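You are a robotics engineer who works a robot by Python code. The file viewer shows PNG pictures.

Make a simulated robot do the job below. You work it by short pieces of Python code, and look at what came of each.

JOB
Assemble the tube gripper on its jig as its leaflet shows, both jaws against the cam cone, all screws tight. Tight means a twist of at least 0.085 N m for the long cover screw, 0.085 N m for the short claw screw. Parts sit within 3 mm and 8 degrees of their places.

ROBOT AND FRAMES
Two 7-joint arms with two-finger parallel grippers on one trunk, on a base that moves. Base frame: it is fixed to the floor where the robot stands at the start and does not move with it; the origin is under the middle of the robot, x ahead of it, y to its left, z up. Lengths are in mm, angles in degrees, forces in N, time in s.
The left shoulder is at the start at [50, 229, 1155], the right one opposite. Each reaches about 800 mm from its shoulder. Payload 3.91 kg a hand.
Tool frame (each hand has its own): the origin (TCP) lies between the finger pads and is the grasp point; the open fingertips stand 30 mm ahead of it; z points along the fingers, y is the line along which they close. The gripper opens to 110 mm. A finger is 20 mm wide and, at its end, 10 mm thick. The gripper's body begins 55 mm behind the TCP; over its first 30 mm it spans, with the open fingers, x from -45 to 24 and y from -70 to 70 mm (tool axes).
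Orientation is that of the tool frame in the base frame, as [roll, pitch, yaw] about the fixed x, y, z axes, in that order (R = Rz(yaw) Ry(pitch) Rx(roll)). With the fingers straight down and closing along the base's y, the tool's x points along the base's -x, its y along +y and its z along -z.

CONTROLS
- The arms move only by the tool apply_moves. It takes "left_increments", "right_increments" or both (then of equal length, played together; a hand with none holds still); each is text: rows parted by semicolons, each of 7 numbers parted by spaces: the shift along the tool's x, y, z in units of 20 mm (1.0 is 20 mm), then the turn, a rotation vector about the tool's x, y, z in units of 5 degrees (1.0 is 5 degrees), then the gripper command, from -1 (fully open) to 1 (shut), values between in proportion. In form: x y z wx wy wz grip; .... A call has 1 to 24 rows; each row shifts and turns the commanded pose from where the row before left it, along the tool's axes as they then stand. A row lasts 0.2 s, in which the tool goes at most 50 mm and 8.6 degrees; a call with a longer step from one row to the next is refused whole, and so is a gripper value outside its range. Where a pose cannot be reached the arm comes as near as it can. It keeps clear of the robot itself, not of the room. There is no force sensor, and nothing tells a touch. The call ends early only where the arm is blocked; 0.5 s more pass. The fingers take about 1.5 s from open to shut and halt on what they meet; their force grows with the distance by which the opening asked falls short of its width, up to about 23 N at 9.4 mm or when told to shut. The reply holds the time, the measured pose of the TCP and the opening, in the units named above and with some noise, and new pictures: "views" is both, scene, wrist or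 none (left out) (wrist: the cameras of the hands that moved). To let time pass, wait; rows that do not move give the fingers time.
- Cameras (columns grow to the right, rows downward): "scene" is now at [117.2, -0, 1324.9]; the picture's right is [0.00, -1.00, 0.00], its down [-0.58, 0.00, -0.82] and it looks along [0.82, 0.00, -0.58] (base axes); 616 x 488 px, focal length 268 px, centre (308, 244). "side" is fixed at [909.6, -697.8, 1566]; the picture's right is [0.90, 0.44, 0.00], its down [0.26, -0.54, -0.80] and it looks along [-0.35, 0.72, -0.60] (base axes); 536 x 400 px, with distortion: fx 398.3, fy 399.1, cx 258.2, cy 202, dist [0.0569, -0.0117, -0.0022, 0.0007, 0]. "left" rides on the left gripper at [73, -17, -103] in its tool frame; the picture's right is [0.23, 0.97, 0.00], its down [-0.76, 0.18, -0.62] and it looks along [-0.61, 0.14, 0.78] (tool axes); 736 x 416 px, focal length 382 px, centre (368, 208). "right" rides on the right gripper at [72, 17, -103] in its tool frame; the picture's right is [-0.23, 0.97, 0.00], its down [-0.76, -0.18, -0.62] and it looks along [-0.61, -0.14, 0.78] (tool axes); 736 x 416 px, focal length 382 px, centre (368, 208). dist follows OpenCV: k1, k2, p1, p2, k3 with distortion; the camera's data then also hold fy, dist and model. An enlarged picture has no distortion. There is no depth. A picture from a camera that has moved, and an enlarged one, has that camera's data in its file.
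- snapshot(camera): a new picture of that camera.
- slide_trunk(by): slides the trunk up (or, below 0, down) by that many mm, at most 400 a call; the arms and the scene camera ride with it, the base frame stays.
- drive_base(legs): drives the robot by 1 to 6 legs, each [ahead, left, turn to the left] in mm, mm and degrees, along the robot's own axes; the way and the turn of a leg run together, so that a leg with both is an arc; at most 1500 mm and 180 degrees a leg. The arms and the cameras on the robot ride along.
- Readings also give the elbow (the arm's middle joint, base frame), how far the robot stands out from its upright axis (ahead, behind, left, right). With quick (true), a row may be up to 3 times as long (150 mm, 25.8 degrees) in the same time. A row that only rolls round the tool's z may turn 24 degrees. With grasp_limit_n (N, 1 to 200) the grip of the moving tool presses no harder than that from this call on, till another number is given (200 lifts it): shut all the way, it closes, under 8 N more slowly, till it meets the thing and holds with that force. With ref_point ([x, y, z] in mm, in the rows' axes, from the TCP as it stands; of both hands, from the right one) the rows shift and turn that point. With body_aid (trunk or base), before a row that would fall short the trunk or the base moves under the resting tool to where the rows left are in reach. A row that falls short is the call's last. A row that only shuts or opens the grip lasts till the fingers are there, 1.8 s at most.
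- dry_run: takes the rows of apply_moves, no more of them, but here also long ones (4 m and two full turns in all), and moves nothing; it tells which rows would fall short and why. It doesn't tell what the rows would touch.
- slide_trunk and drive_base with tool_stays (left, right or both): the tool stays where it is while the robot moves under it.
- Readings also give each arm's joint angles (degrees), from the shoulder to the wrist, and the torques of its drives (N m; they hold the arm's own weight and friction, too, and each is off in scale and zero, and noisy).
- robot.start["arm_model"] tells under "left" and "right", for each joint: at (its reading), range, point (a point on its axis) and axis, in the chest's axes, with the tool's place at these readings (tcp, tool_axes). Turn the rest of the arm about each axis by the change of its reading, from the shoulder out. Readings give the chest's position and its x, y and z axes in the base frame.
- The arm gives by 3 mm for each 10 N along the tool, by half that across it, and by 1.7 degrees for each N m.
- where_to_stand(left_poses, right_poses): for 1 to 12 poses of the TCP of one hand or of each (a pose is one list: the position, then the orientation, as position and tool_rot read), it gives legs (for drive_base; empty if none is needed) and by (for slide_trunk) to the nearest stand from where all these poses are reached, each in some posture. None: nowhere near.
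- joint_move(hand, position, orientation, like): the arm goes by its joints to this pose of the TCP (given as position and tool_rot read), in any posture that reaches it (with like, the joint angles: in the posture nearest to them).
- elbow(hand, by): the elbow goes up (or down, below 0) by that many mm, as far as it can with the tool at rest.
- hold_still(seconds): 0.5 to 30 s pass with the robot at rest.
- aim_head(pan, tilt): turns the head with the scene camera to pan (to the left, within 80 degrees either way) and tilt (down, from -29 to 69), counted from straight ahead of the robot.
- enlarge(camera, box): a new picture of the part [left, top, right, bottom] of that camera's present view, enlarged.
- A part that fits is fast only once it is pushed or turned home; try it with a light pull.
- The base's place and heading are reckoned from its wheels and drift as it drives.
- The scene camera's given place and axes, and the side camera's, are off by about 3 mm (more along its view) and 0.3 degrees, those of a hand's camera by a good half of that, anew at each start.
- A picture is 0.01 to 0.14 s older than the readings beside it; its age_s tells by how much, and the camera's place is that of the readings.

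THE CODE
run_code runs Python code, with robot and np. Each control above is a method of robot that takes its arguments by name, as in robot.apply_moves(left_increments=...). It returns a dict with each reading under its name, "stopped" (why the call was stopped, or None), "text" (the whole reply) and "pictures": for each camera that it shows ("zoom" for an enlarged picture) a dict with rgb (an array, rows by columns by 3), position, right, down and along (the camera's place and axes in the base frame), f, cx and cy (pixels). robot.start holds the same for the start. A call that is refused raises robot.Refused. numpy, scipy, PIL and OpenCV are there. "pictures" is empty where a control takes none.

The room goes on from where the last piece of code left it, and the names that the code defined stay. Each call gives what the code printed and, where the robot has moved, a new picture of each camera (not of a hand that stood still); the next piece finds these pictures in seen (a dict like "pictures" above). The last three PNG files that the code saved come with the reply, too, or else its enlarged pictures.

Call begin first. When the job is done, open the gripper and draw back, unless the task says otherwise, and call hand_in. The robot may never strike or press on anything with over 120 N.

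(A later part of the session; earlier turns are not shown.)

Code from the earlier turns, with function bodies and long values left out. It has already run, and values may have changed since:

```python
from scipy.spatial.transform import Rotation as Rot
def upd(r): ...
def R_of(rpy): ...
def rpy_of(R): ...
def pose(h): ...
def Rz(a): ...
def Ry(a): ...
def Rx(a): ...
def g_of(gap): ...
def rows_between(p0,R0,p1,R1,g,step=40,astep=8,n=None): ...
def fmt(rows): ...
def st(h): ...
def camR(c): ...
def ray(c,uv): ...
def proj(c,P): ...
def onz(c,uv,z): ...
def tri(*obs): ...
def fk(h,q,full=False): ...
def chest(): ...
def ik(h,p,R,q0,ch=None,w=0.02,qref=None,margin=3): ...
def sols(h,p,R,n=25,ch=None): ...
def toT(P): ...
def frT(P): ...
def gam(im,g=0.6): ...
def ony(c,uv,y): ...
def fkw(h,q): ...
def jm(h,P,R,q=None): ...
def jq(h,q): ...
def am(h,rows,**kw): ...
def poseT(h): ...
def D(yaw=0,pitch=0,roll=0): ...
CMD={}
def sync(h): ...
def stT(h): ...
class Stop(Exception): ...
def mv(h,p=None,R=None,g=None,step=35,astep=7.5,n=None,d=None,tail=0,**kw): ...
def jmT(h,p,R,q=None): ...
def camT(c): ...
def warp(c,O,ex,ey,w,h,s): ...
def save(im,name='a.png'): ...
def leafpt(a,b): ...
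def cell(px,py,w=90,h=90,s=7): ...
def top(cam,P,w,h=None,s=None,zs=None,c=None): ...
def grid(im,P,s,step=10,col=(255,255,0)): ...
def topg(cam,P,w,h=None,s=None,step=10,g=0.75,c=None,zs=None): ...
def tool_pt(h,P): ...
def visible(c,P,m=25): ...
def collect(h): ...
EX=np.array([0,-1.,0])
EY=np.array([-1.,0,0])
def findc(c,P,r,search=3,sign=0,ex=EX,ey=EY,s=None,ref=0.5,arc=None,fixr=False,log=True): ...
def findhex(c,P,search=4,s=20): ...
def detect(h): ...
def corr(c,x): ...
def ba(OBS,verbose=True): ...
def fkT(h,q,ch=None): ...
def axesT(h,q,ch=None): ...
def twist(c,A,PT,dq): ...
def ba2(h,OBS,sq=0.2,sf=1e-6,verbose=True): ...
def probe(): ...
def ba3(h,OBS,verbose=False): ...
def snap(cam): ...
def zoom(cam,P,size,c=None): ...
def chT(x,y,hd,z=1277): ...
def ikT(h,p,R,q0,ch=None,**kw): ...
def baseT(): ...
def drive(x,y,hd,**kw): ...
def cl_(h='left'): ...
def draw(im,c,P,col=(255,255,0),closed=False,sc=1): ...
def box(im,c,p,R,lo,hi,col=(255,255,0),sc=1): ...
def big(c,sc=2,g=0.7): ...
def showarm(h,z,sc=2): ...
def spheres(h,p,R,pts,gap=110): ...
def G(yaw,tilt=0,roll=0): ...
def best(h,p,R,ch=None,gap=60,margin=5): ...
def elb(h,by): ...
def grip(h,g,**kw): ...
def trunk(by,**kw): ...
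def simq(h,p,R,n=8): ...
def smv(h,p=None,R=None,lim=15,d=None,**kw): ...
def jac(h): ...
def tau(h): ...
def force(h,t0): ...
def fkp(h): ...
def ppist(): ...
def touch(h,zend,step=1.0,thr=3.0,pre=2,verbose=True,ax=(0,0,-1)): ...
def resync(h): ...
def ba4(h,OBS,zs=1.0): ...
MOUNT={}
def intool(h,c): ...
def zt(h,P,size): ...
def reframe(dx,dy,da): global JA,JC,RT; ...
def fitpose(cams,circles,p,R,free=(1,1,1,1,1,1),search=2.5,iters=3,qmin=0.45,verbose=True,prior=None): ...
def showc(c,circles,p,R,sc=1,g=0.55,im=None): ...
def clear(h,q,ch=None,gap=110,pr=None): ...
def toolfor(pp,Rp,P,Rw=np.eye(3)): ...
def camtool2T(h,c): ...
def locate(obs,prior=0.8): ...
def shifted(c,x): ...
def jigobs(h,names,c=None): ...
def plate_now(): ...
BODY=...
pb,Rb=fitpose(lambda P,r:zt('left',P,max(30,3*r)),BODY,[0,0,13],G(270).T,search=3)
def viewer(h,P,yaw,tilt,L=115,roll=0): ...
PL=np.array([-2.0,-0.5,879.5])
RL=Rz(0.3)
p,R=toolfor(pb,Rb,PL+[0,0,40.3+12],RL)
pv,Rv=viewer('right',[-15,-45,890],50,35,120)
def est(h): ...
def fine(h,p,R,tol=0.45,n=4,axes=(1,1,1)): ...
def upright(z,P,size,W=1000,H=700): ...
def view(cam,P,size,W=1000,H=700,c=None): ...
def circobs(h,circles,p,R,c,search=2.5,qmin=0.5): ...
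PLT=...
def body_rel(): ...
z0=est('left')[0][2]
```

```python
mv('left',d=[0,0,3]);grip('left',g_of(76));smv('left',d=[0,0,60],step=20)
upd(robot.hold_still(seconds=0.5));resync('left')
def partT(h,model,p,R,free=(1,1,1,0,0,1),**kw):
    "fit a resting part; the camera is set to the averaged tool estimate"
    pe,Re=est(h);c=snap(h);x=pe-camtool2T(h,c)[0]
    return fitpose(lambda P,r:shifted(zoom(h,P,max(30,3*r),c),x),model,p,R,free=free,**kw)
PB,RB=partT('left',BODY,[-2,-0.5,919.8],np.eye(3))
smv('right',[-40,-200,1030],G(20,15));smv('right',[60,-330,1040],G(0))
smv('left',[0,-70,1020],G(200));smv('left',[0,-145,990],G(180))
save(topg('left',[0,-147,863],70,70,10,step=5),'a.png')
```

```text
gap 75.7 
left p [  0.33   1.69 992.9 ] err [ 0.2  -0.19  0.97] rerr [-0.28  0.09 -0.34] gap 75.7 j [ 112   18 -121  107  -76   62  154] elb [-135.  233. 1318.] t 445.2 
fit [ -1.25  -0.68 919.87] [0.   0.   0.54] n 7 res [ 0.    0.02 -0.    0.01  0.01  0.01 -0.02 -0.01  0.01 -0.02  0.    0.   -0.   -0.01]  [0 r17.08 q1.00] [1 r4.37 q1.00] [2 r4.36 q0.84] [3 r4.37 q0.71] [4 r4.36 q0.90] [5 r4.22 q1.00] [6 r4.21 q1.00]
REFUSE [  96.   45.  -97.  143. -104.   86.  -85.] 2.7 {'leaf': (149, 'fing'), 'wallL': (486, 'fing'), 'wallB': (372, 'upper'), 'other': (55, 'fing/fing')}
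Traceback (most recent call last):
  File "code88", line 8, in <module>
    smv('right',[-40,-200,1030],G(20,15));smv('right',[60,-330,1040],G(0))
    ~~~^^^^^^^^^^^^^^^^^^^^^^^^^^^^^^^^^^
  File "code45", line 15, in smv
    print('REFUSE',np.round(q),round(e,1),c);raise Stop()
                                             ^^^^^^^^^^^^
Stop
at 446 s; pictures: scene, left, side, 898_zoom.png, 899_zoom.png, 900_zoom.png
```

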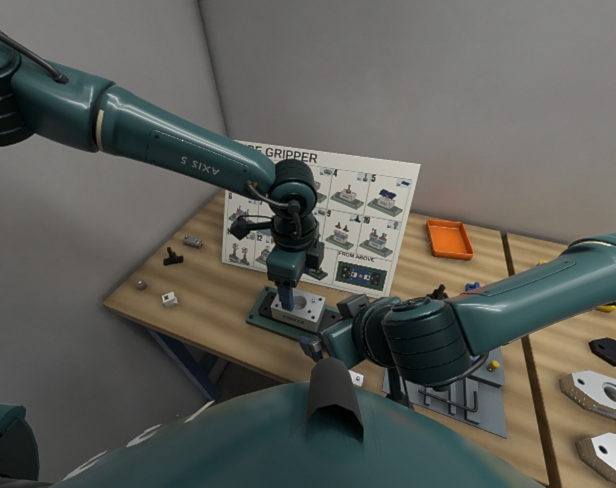

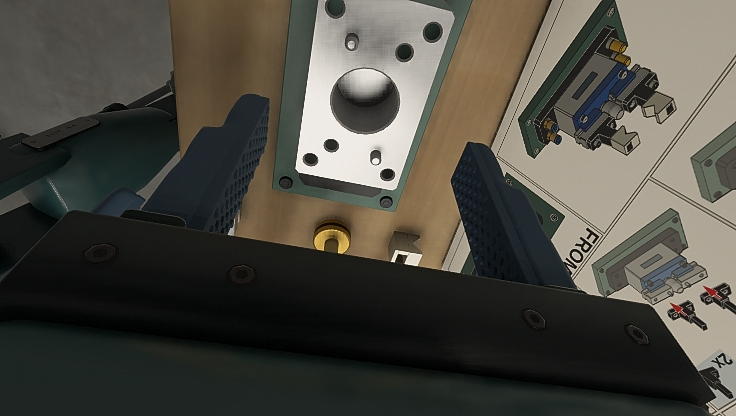

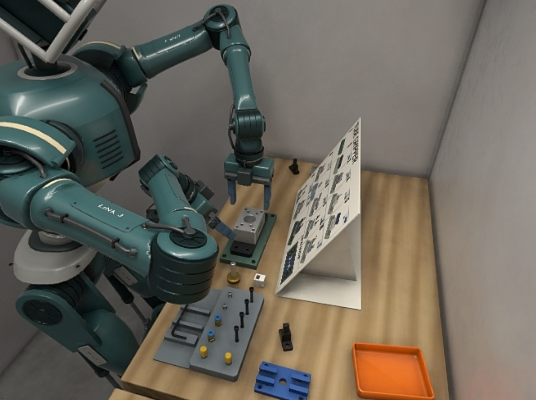

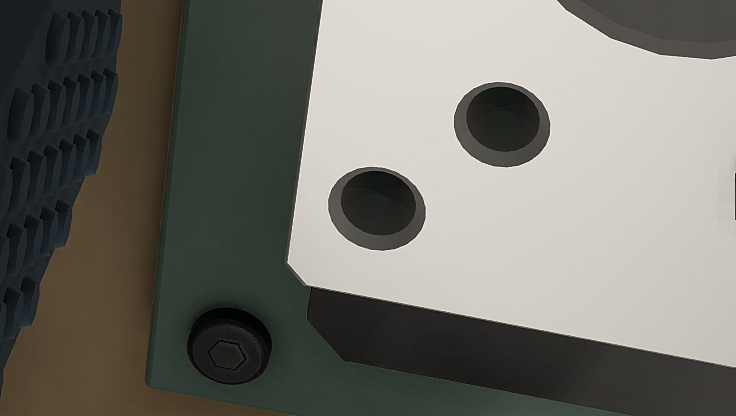

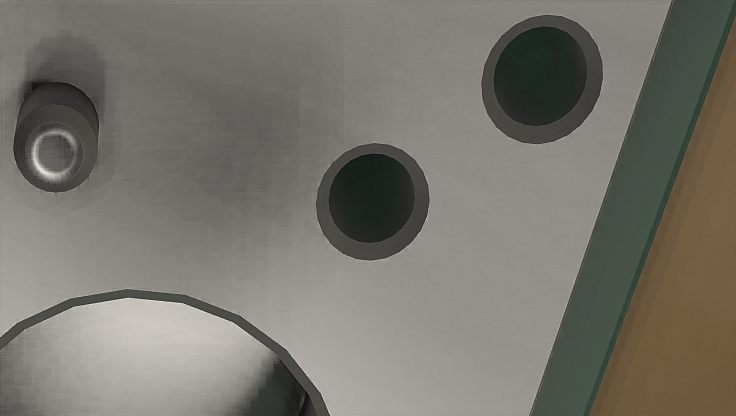

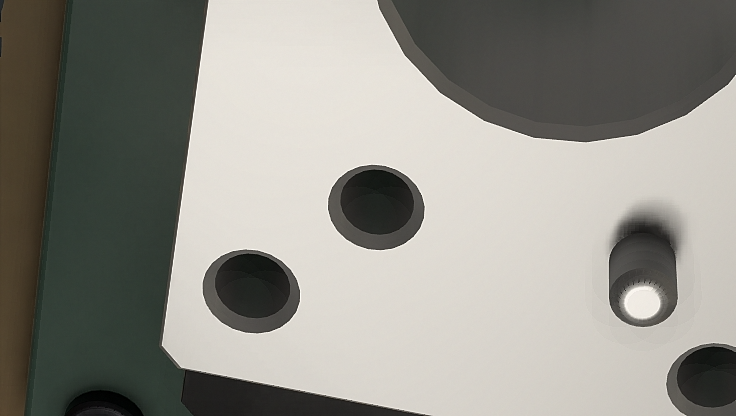

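```python
smv('right',[-15,-160,1020],G(30,12));smv('right',[90,-340,1040],G(0))
smv('left',[0,-70,1020],G(200));smv('left',[0,-145,990],G(180))
def topE(h,P,w,hh=None,s=None,step=5,g=0.7):
    pe,Re=est(h);c=snap(h);x=pe-camtool2T(h,c)[0];z=shifted(zoom(h,P,max(w,hh or w)*1.25,c),x)
    return topg(h,P,w,hh,s,step,g,c=z),z
im,z=topE('left',[0,-147,863],70,70,10);save(im)
print(findc(z,[0,-147,905],4.7,8,+1))
```

```text
right p [ -13.66 -160.53 1021.1 ] err [ 1.34 -0.53  1.1 ] rerr [ 0.07  0.27 -0.11] gap 109.8 j [  91   39  -94  133 -103   85 -100] elb [  34. -471. 1224.] t 447.2 
right p [  90.5  -341.88 1041.8 ] err [ 0.5  -1.88  1.8 ] rerr [ 0.2  -0.   -0.05] gap 109.8 j [  94   69  -92  117  -88   91 -116] elb [ -62. -601. 1224.] t 448.9 
left p [  -1.15  -69.26 1021.2 ] err [-1.15  0.74  1.2 ] rerr [-0.   -0.   -0.45] gap 75.7 j [ 108   10 -110  103  -75   70   91] elb [-111.  192. 1307.] t 451.3 
left p [  -2.41 -145.21  991.6 ] err [-2.41 -0.21  1.6 ] rerr [-0.4   0.   -0.05] gap 75.7 j [ 104   -3 -110   95  -77   69   77] elb [ -86.  128. 1282.] t 452.5 
(array([   4.39, -151.28,  905.  ]), np.float64(4.606968799927792), 0.6111111111111112)
at 453 s; pictures: scene, right, left, side, a.png
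```

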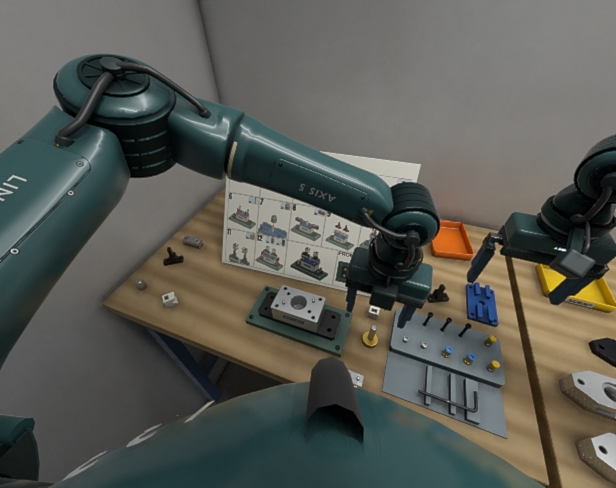

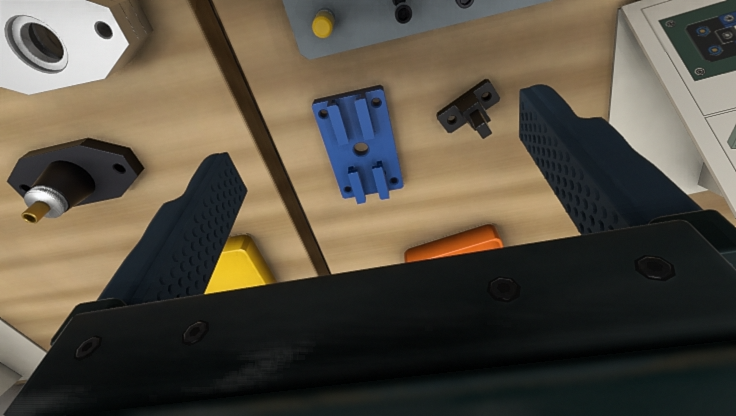

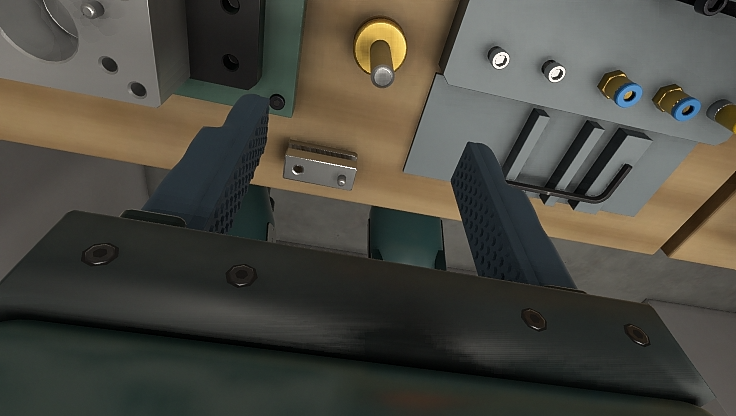

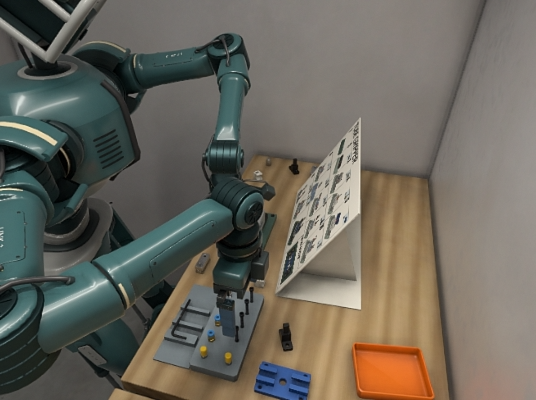

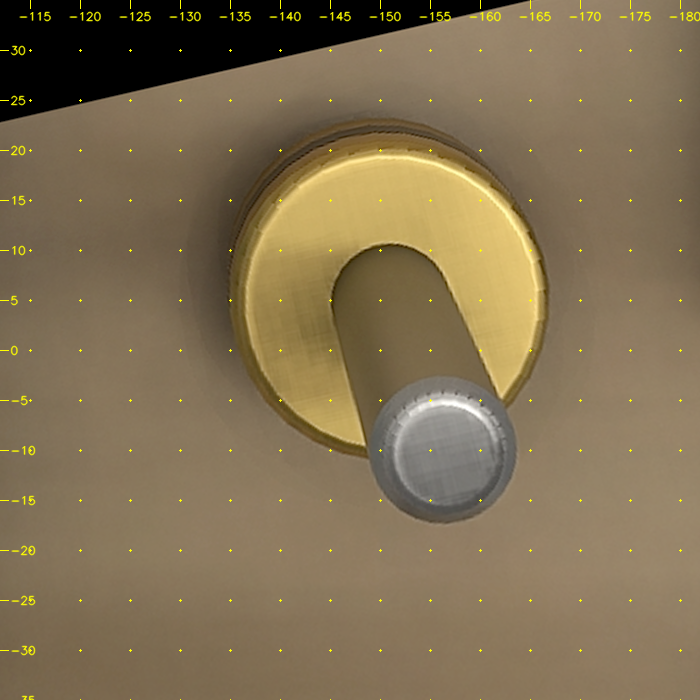

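```python
grip('left',g_of(34));R=G(180)
smv('left',[5.5,-151,945],R,step=20);fine('left',[4.8,-151,940],R,tol=0.7)
mv('left',d=[0,0,-21],step=10);fine('left',[4.8,-151,919],R,tol=0.7,n=2)
grip('left',1);pe,Re=est('left');print(pe)
def piston_in():
    z=zt('left',[0,0,40],70)
    a=findc(z,[0,0,pe[2]-863],14.5,3,+1,ex=[0,1,0],ey=[-1,0,0],arc=(170,370));b=findc(z,[0,0,pe[2]-906.4],4.65,3,0,ex=[0,1,0],ey=[-1,0,0]);print(a,b);return z,a,b
z1,a,b=piston_in()
smv('left',d=[0,0,40],step=12)
z2,a,b=piston_in()
im=showc(z2,[(a[0],a[1],0),(b[0],b[1],0)],np.zeros(3),np.eye(3),1.5);save(im)
```

```text
gap 34.1 
left p [   2.67 -150.78  944.1 ] err [-2.83  0.22 -0.9 ] rerr [-0.2   0.1  -0.15] gap 34.1 j [  98   -5 -114   91  -81   66   77] elb [ -78.  112. 1253.] t 455.2 
fine left err [ 0.51  1.08 -0.21] [ 0.21  0.2  -0.15]
fine left err [0.14 0.33 0.23] [ 0.16  0.19 -0.21]
gap 11.4 
[   4.92 -150.83  919.21]
(array([ 0.62,  0.39, 56.21]), np.float64(14.829567069949144), 0.5666666666666667) (array([-0.74,  0.14, 12.81]), np.float64(4.818654045286955), 0.7666666666666667)
left p [   7.11 -150.27  959.  ] err [-1.01  1.    0.76] rerr [ 0.    0.26 -0.1 ] gap 11.4 j [ 100   -5 -112   90  -80   68   76] elb [ -82.  112. 1263.] t 461.7 
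(array([ 0.57,  0.4 , 56.21]), np.float64(14.860050819256447), 0.6) (array([-0.94,  0.12, 12.81]), np.float64(4.977406120731451), 0.6111111111111112)
at 462 s; pictures: scene, left, side, a.png
```

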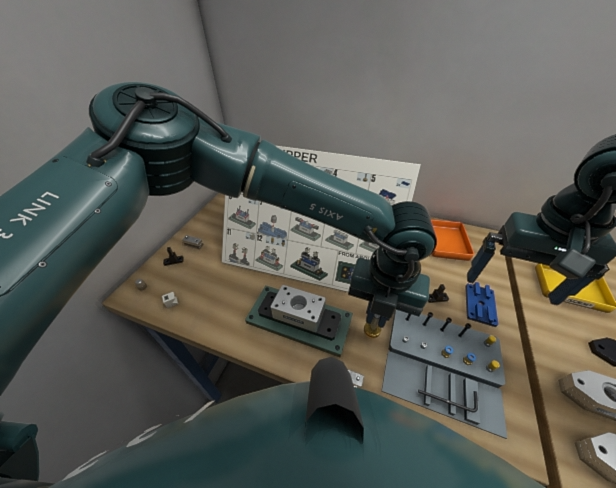

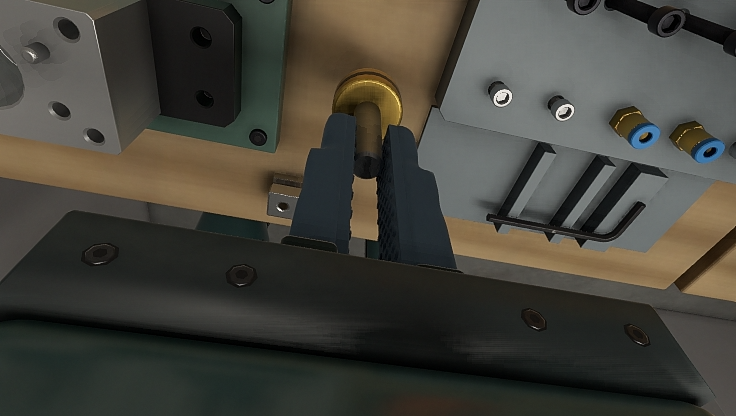

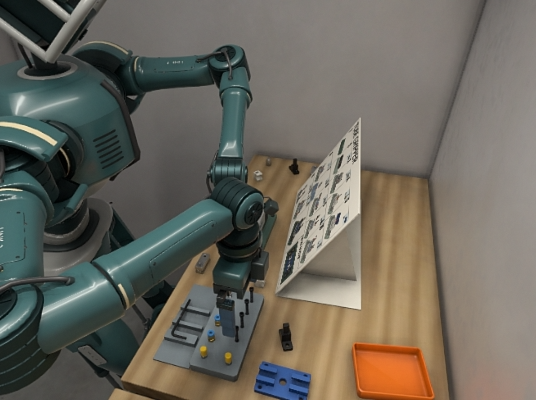

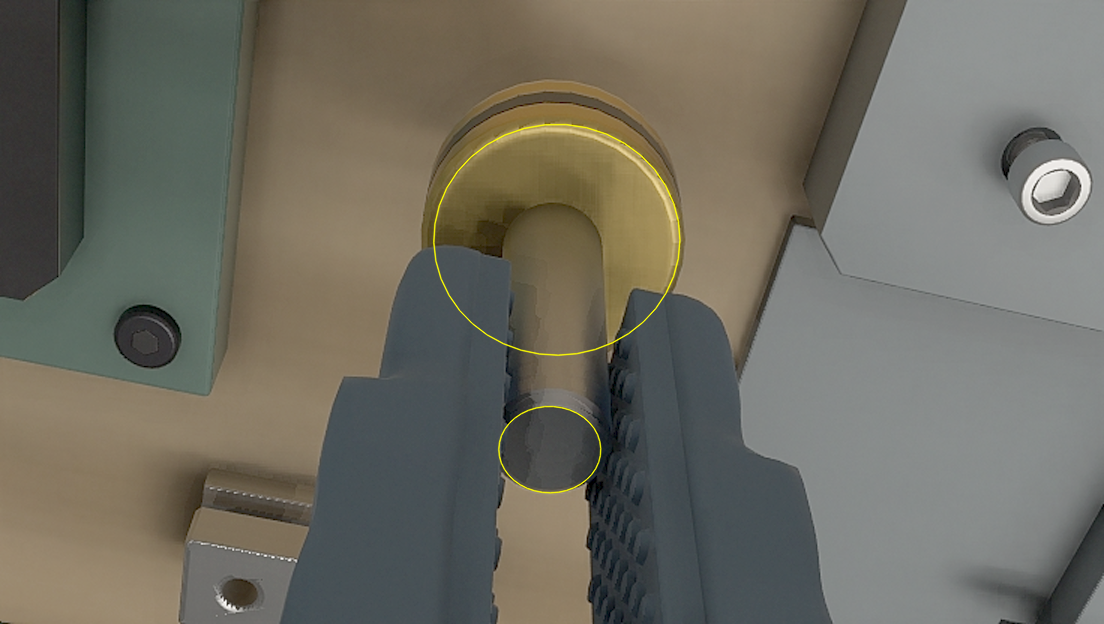

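```python
ppis=np.array([0.2,0.3,69.2]);R=G(270)
p=PB+[0,0,2.5]-R@ppis
smv('left',[0,-130,1030],G(190));smv('left',p+[0,0,30],R);smv('left',p,R,step=12);fine('left',p,R)
pv,Rv=viewer('right',[0,0,930],25,30,135);smv('right',[-20,-180,1040],G(25,12));smv('right',pv,Rv)
save(gam(view('right',[0,0,925],50)['rgb']),'a.png')
im,z=topE('left',[0,0,920],50,50,14);save(im,'b.png')
```

```text
left p [  -1.21 -127.48 1029.6 ] err [-1.21  2.52 -0.4 ] rerr [ 0.08  0.12 -0.35] gap 11.4 j [ 108    1 -107   97  -74   72   85] elb [ -94.  145. 1305.] t 462.8 
left p [  -2.62    0.33 1021.4 ] err [-1.06  1.21 -0.17] rerr [-0.2   0.1  -0.35] gap 11.4 j [ 115   19 -120  108  -72   64  152] elb [-148.  235. 1337.] t 465.4 
left p [ -3.62  -0.22 989.1 ] err [-2.06  0.66 -2.47] rerr [-0.2   0.1  -0.35] gap 11.4 j [ 112   18 -122  108  -75   61  154] elb [-134.  232. 1320.] t 466.4 
fine left err [ 0.39 -0.27  0.54] [-0.22  0.11  0.19]
right p [ -19.82 -182.03 1040.2 ] err [ 0.18 -2.03  0.2 ] rerr [-0.09 -0.26 -0.19] gap 109.8 j [  93   43  -92  136 -101   87  -95] elb [  24. -487. 1237.] t 470.3 
REFUSE [  94.    8.  -95.  125. -118.   94.  -71.] 0.0 {'leaf': (170, 'fing'), 'wallL': (395, 'fing'), 'wallB': (362, 'upper'), 'other': (12, 'fing/body')}
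Traceback (most recent call last):
  File "code91", line 4, in <module>
    pv,Rv=viewer('right',[0,0,930],25,30,135);smv('right',[-20,-180,1040],G(25,12));smv('right',pv,Rv)
                                                                                    ~~~^^^^^^^^^^^^^^^
  File "code45", line 15, in smv
    print('REFUSE',np.round(q),round(e,1),c);raise Stop()
                                             ^^^^^^^^^^^^
Stop
at 470 s; pictures: scene, right, left, side
```

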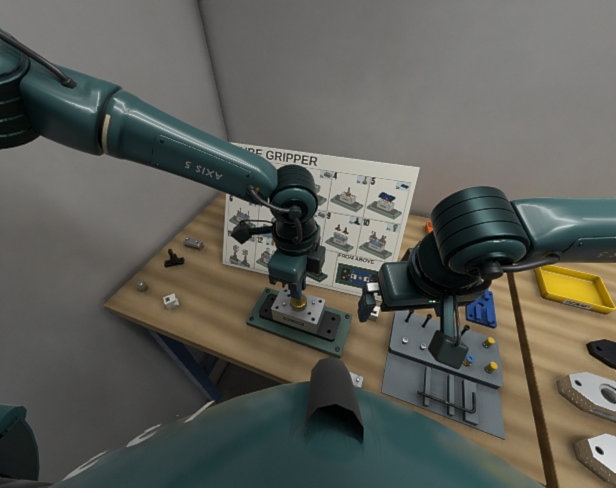

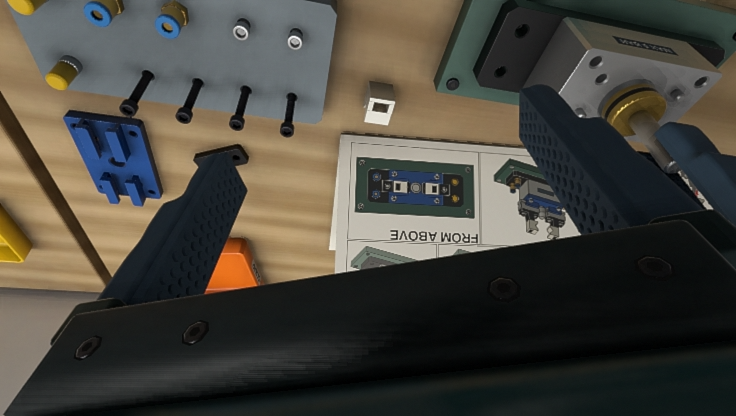

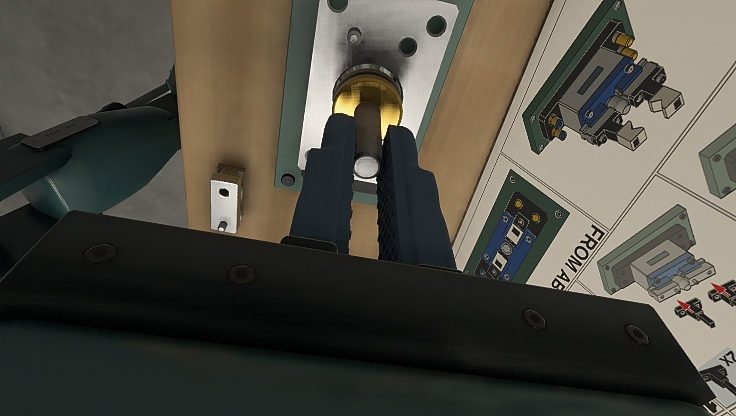

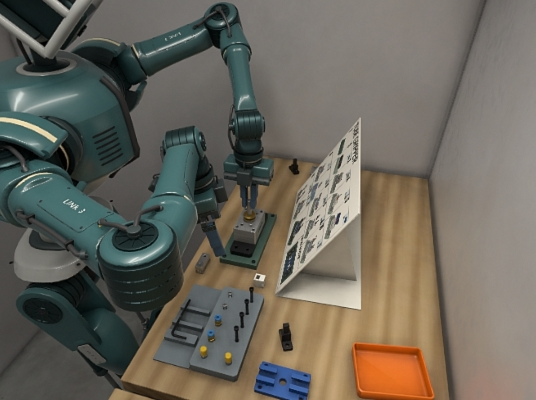

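```python
def viewer(h,P,az,elev=30,dist=230,ang=29):
    "camera looks at P from azimuth direction az (direction of sight), elev above level; the ray lies ang from the tool axis"
    R=G(az,90-elev-ang);d=R@np.array([-np.sin(np.radians(ang)),0,np.cos(np.radians(ang))])
    return np.array(P,float)-dist*d-R@MOUNT[h][0],R
pv,Rv=viewer('right',[0,0,925],35,28,240);print(pv);smv('right',pv+[0,-20,20],Rv);smv('right',pv,Rv)
save(gam(view('right',[0,0,925],50)['rgb']),'a.png')
im,z=topE('left',[0,0,920],50,50,14);save(im,'b.png')
```

```text
[-67.61 -68.22 990.38]
right p [ -67.05  -88.84 1011.3 ] err [ 0.56 -0.62  0.92] rerr [-0.02 -0.26  0.04] gap 109.8 j [  87   20 -102  140 -134   91  -78] elb [  48. -368. 1208.] t 471.6 
    {'leaf': (172, 'fing'), 'wallL': (457, 'fing'), 'wallB': (362, 'upper'), 'other': (45, 'back/back')}
right p [-66.25 -69.22 990.8 ] err [ 1.36 -1.    0.42] rerr [-0.02 -0.26  0.04] gap 109.8 j [  85   16 -104  135 -137   90  -77] elb [  49. -351. 1192.] t 472.3 
    {'leaf': (161, 'fing'), 'wallL': (437, 'fing'), 'wallB': (364, 'upper'), 'other': (33, 'back/body')}
at 472 s; pictures: scene, right, side, a.png, b.png
```

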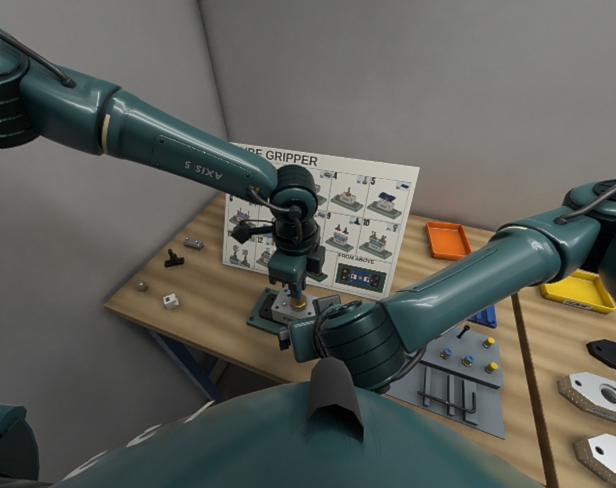

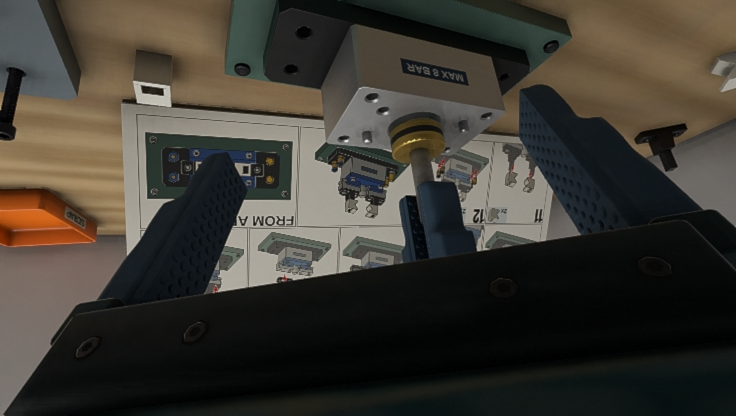

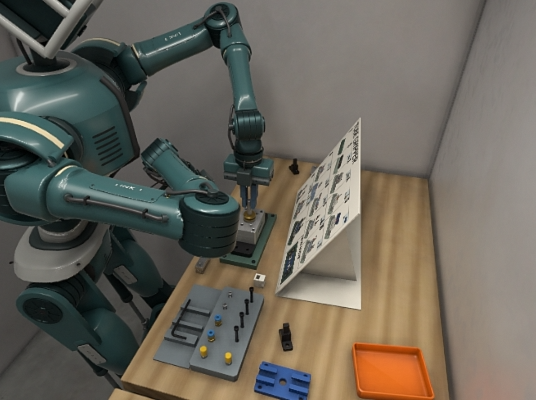

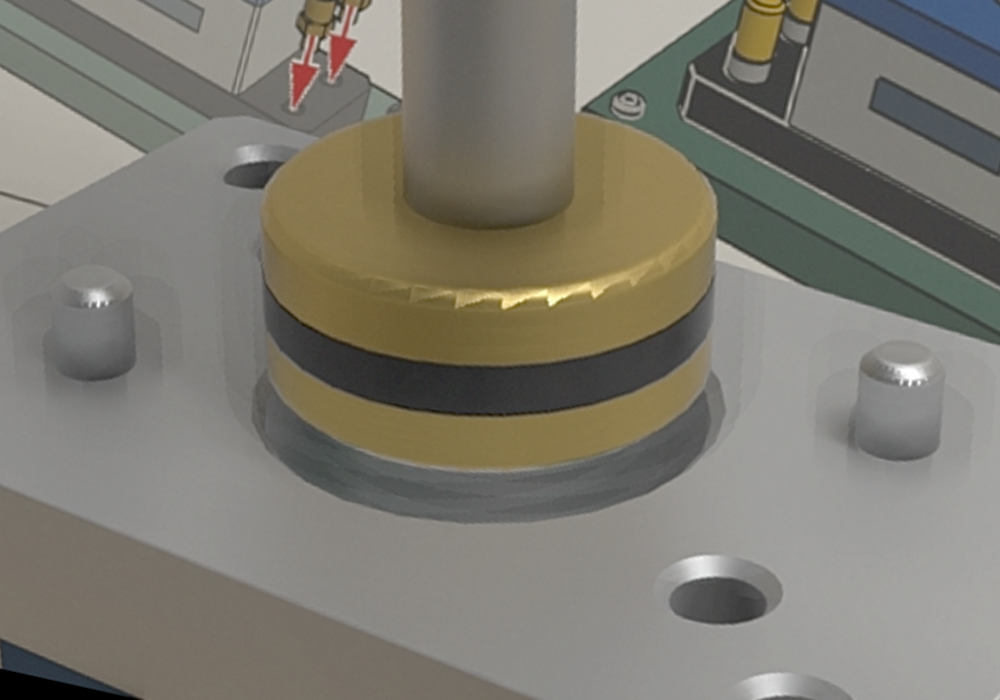

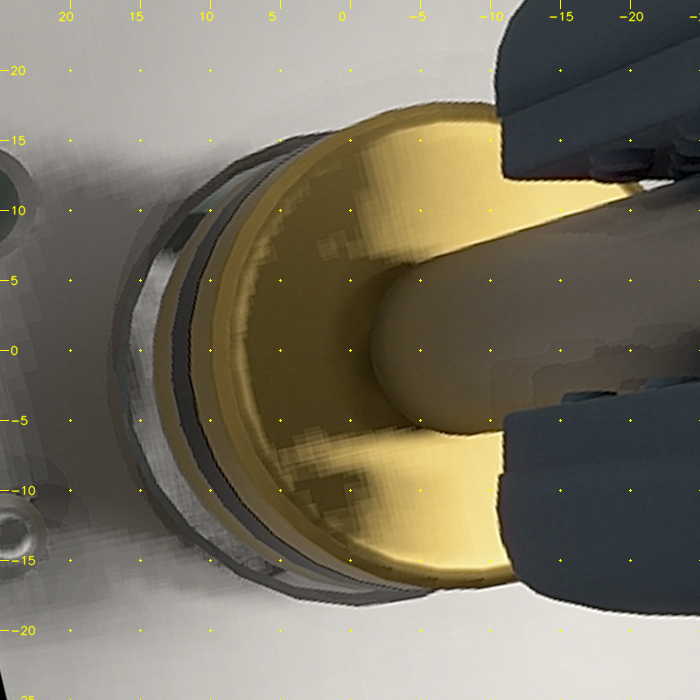

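```python
z0=est('left')[0][2]
touch('left',38,step=1.25,thr=8);pe=est('left')[0];print('travel',z0-pe[2],'piston bottom',pe[2]-69.2);stT('left')
save(gam(view('right',[0,0,930],60)['rgb']))
```

```text
touch False cmd [  0.16  -1.78 954.01] fk [ -0.87  -0.09 956.57] F [ 1.   2.1  1.4  1.6  2.5  3.7  2.   2.5  2.5  1.1  2.1  1.8  1.4  1.4  1.4  1.2 -0.6  2.   0.2  1.8  1.8  2.4  1.1  1.6  1.4  2.4  2.4  1.7  0.3
  5.2  8.4]
travel 34.38523480786796 piston bottom 887.8736872027511
left p [ -0.81  -0.36 957.6 ] err [-0.97  1.42  3.59] rerr [ 0.02  0.27 -0.12] gap 11.4 j [ 108   16 -125  106  -80   58  156] elb [-123.  224. 1304.] t 486.5
at 487 s; pictures: scene, left, side, a.png
```

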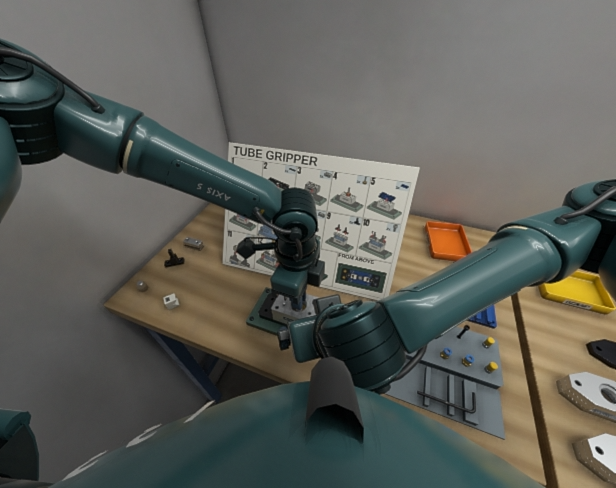

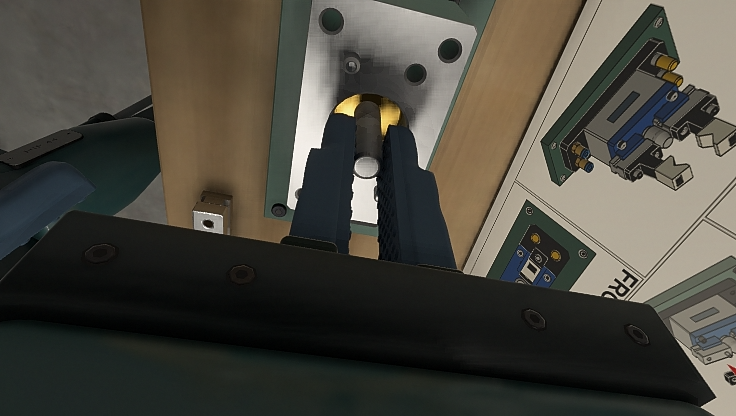

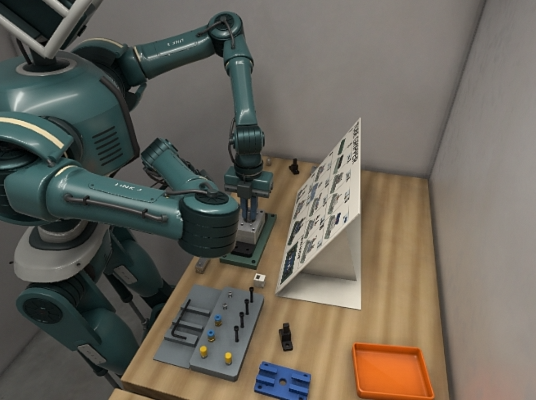

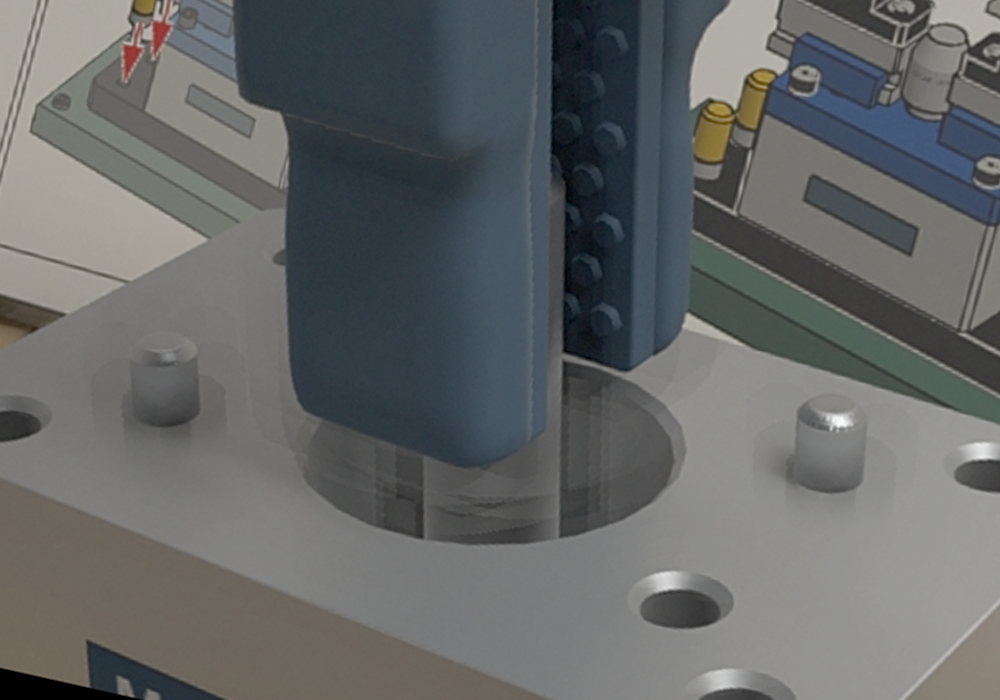

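```python
t0=tau('left')
for i in range(2): mv('left',d=[0,0,-1.2]);print(fkp('left'),force('left',t0))
mv('left',d=[0,0,4.5]);grip('left',g_of(30));smv('left',d=[0,0,60],step=15,lim=10)
smv('right',[-20,-180,1030],G(25,12));smv('right',[110,-340,1030],G(0));smv('right',[165,-370,965],G(0))
grip('left',-1);smv('left',[0,0,1030],G(270));upd(robot.hold_still(seconds=0.5));resync('left')
PB,RB=partT('left',BODY,PB,RB)
im,z=topE('left',[-1,0,944],50,50,14);save(im,'b.png');print(findc(z,[-1,0,944.3],4.65,3,+1))
im,z=topE('right',[172,-370,861],80,120,8,step=10);save(im,'a.png')
```

```text
[ -1.23  -0.07 956.01] [1.78 0.76 0.22]
[ -0.17   0.25 956.75] [ 0.31 -1.35  3.72]
gap 30.3 
left p [  -0.47   -0.82 1016.8 ] err [-0.64  0.96  0.69] rerr [-0.47  0.07 -0.22] gap 30.3 j [ 114   19 -120  108  -73   64  153] elb [-142.  232. 1335.] t 490.3 
    {'leaf': (128, 'fing'), 'wallL': (146, 'upper'), 'wallB': (411, 'body'), 'other': (35, 'body/back')}
right p [ -21.83 -183.84 1031.5 ] err [-1.83 -3.84  1.5 ] rerr [0.09 0.04 0.07] gap 109.8 j [  91   44  -92  137 -102   88  -96] elb [  22. -492. 1224.] t 491.6 
right p [ 108.76 -340.43 1031.4 ] err [-1.24 -0.43  1.4 ] rerr [-0.2   0.2  -0.15] gap 109.8 j [  90   67  -90  113  -90   90 -119] elb [ -50. -592. 1222.] t 493.2 
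right p [ 163.26 -371.39  966.2 ] err [-1.74 -1.39  1.2 ] rerr [-0.3   0.1  -0.05] gap 109.8 j [  82   64  -92   98  -95   82 -130] elb [ -43. -584. 1202.] t 494.3 
gap 109.9 
left p [  -1.24    1.33 1031.9 ] err [-1.24  1.33  1.9 ] rerr [ 0.    0.2  -0.35] gap 109.9 j [ 115   20 -119  108  -72   66  152] elb [-147.  235. 1343.] t 496.7 
fit [ -1.54   0.08 919.8 ] [0.   0.   0.38] n 6 res [ 0.    0.   -0.01 -0.    0.    0.02  0.01 -0.01 -0.   -0.   -0.   -0.  ]  [0 r17.08 q1.00] [1 r4.36 q1.00] [2 r4.35 q1.00] [4 r4.35 q1.00] [5 r4.22 q1.00] [6 r4.20 q1.00]
(array([ -1.7 ,  -0.75, 944.3 ]), np.float64(4.533108365064467), 0.5777777777777777)
at 497 s; pictures: scene, right, left, side, b.png, a.png
```

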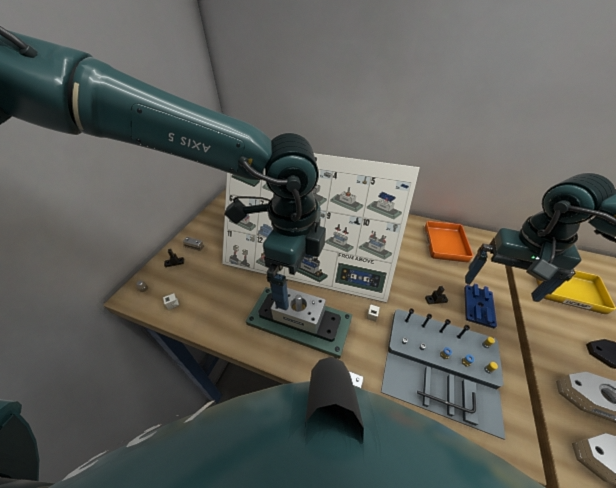

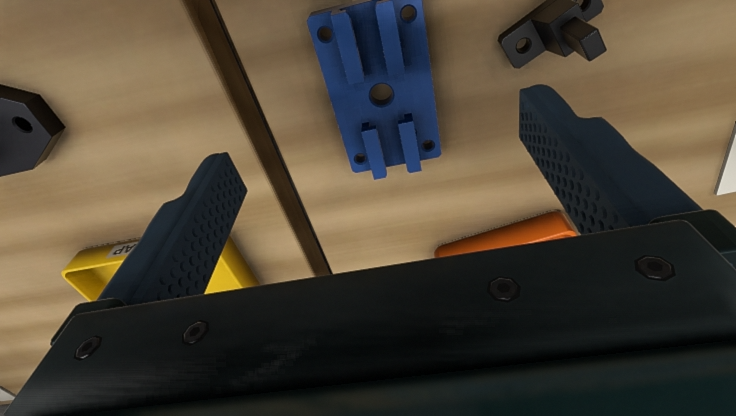

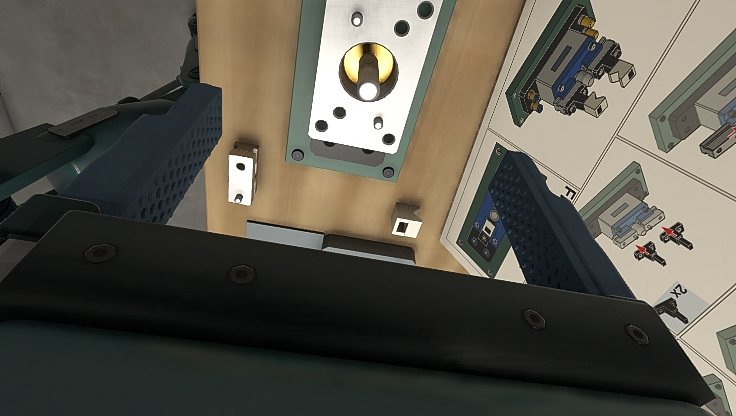

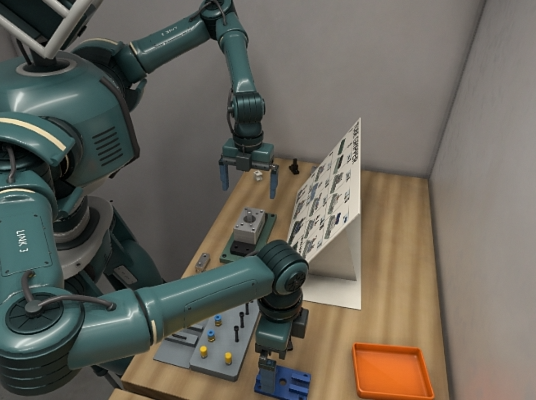

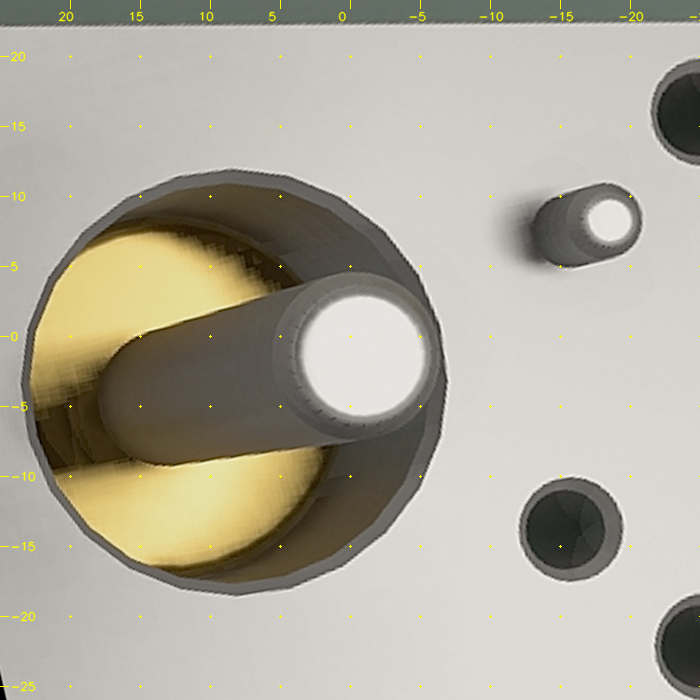

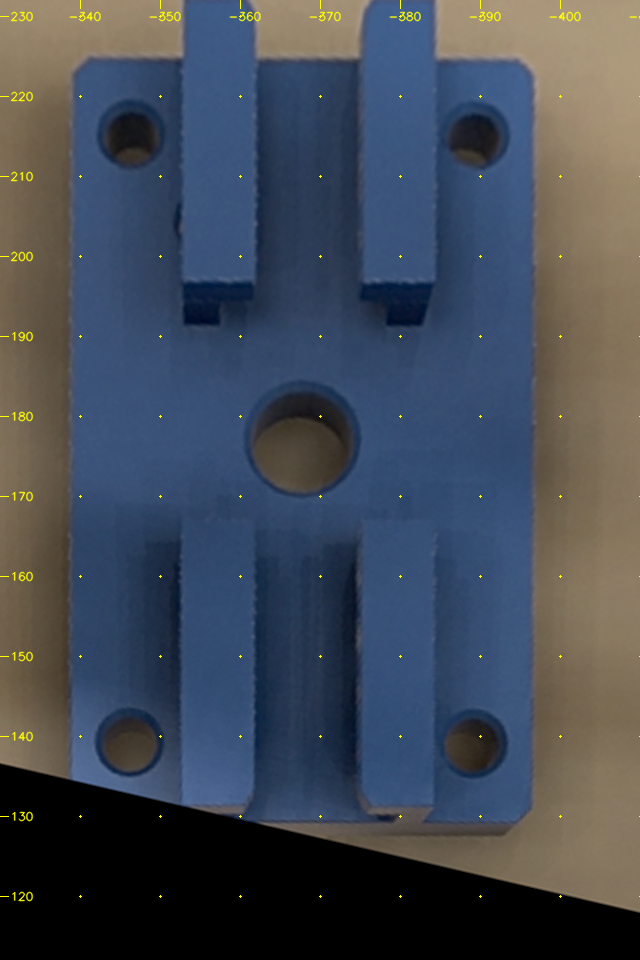

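```python
COV=[((0,0,0),7.1,-1)]+[((a,b,0),4.25,-1) for a in (21.5,-21.5) for b in (38,-38)]
resync('right');pc,Rc=partT('right',COV,[177.3,-367.8,861],Rz(89.8))
R=G(rpy_of(Rc)[2]-90);grip('right',g_of(74))
pg=np.array([pc[0],pc[1],883])
smv('right',pg+[0,0,25],R,step=20);fine('right',pg+[0,0,20],R,tol=0.8,n=2)
mv('right',d=[0,0,-15],step=8);touch('right',10,thr=4);print(est('right')[0])
mv('right',d=[0,0,2.8]);grip('right',1);pe,Re=est('right');print(pe)
smv('right',d=[0,0,40],step=12)
pcv,Rcv=fitpose(lambda P,r:zt('right',P,max(30,3*r)),COV,[0,0,pe[2]-861],G(-90).T,search=3)
save(showc(zt('right',[0,0,20],100),COV,pcv,Rcv,1.5))
```

```text
fit [ 177.1  -367.82  861.06] [ 0.    0.   89.81] n 5 res [ 0.01  0.    0.02 -0.   -0.01 -0.02 -0.01  0.01 -0.01  0.01]  [0 r7.34 q1.00] [1 r4.36 q1.00] [2 r4.36 q1.00] [3 r4.36 q0.84] [4 r4.35 q0.82]
gap 73.6 
right p [ 180.12 -367.29  906.5 ] err [ 3.02  0.52 -1.5 ] rerr [-0.3   0.    0.23] gap 73.6 j [  76   60  -94   90  -97   74 -132] elb [ -29. -566. 1178.] t 500.0 
fine right err [-0.12 -0.75  0.06] [ 0.42 -0.25  0.25]
touch True cmd [ 174.92 -369.14  878.3 ] fk [ 176.73 -368.5   881.86] F [ 0.9  0.3  0.2  0.5  0.1  0.5 -0.6  3.3  1.3  5.6]
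[ 177.65 -368.63  880.81]
gap 57.9 
[ 177.48 -367.8   881.96]
right p [ 177.7  -369.14  919.7 ] err [ 2.78  0.   -1.4 ] rerr [-0.   -0.19  0.07] gap 57.9 j [  78   61  -95   92  -96   75 -132] elb [ -33. -574. 1188.] t 509.6 
fit [ 0.72  0.27 20.37] [-179.83   -0.16   90.15] n 5 res [ 0.    0.01  0.01 -0.02 -0.07  0.01 -0.02 -0.01  0.07 -0.  ]  [0 r7.34 q0.88] [1 r4.35 q1.00] [2 r4.28 q0.70] [3 r4.36 q0.68] [4 r4.29 q0.69]
at 510 s; pictures: scene, right, side, a.png
```

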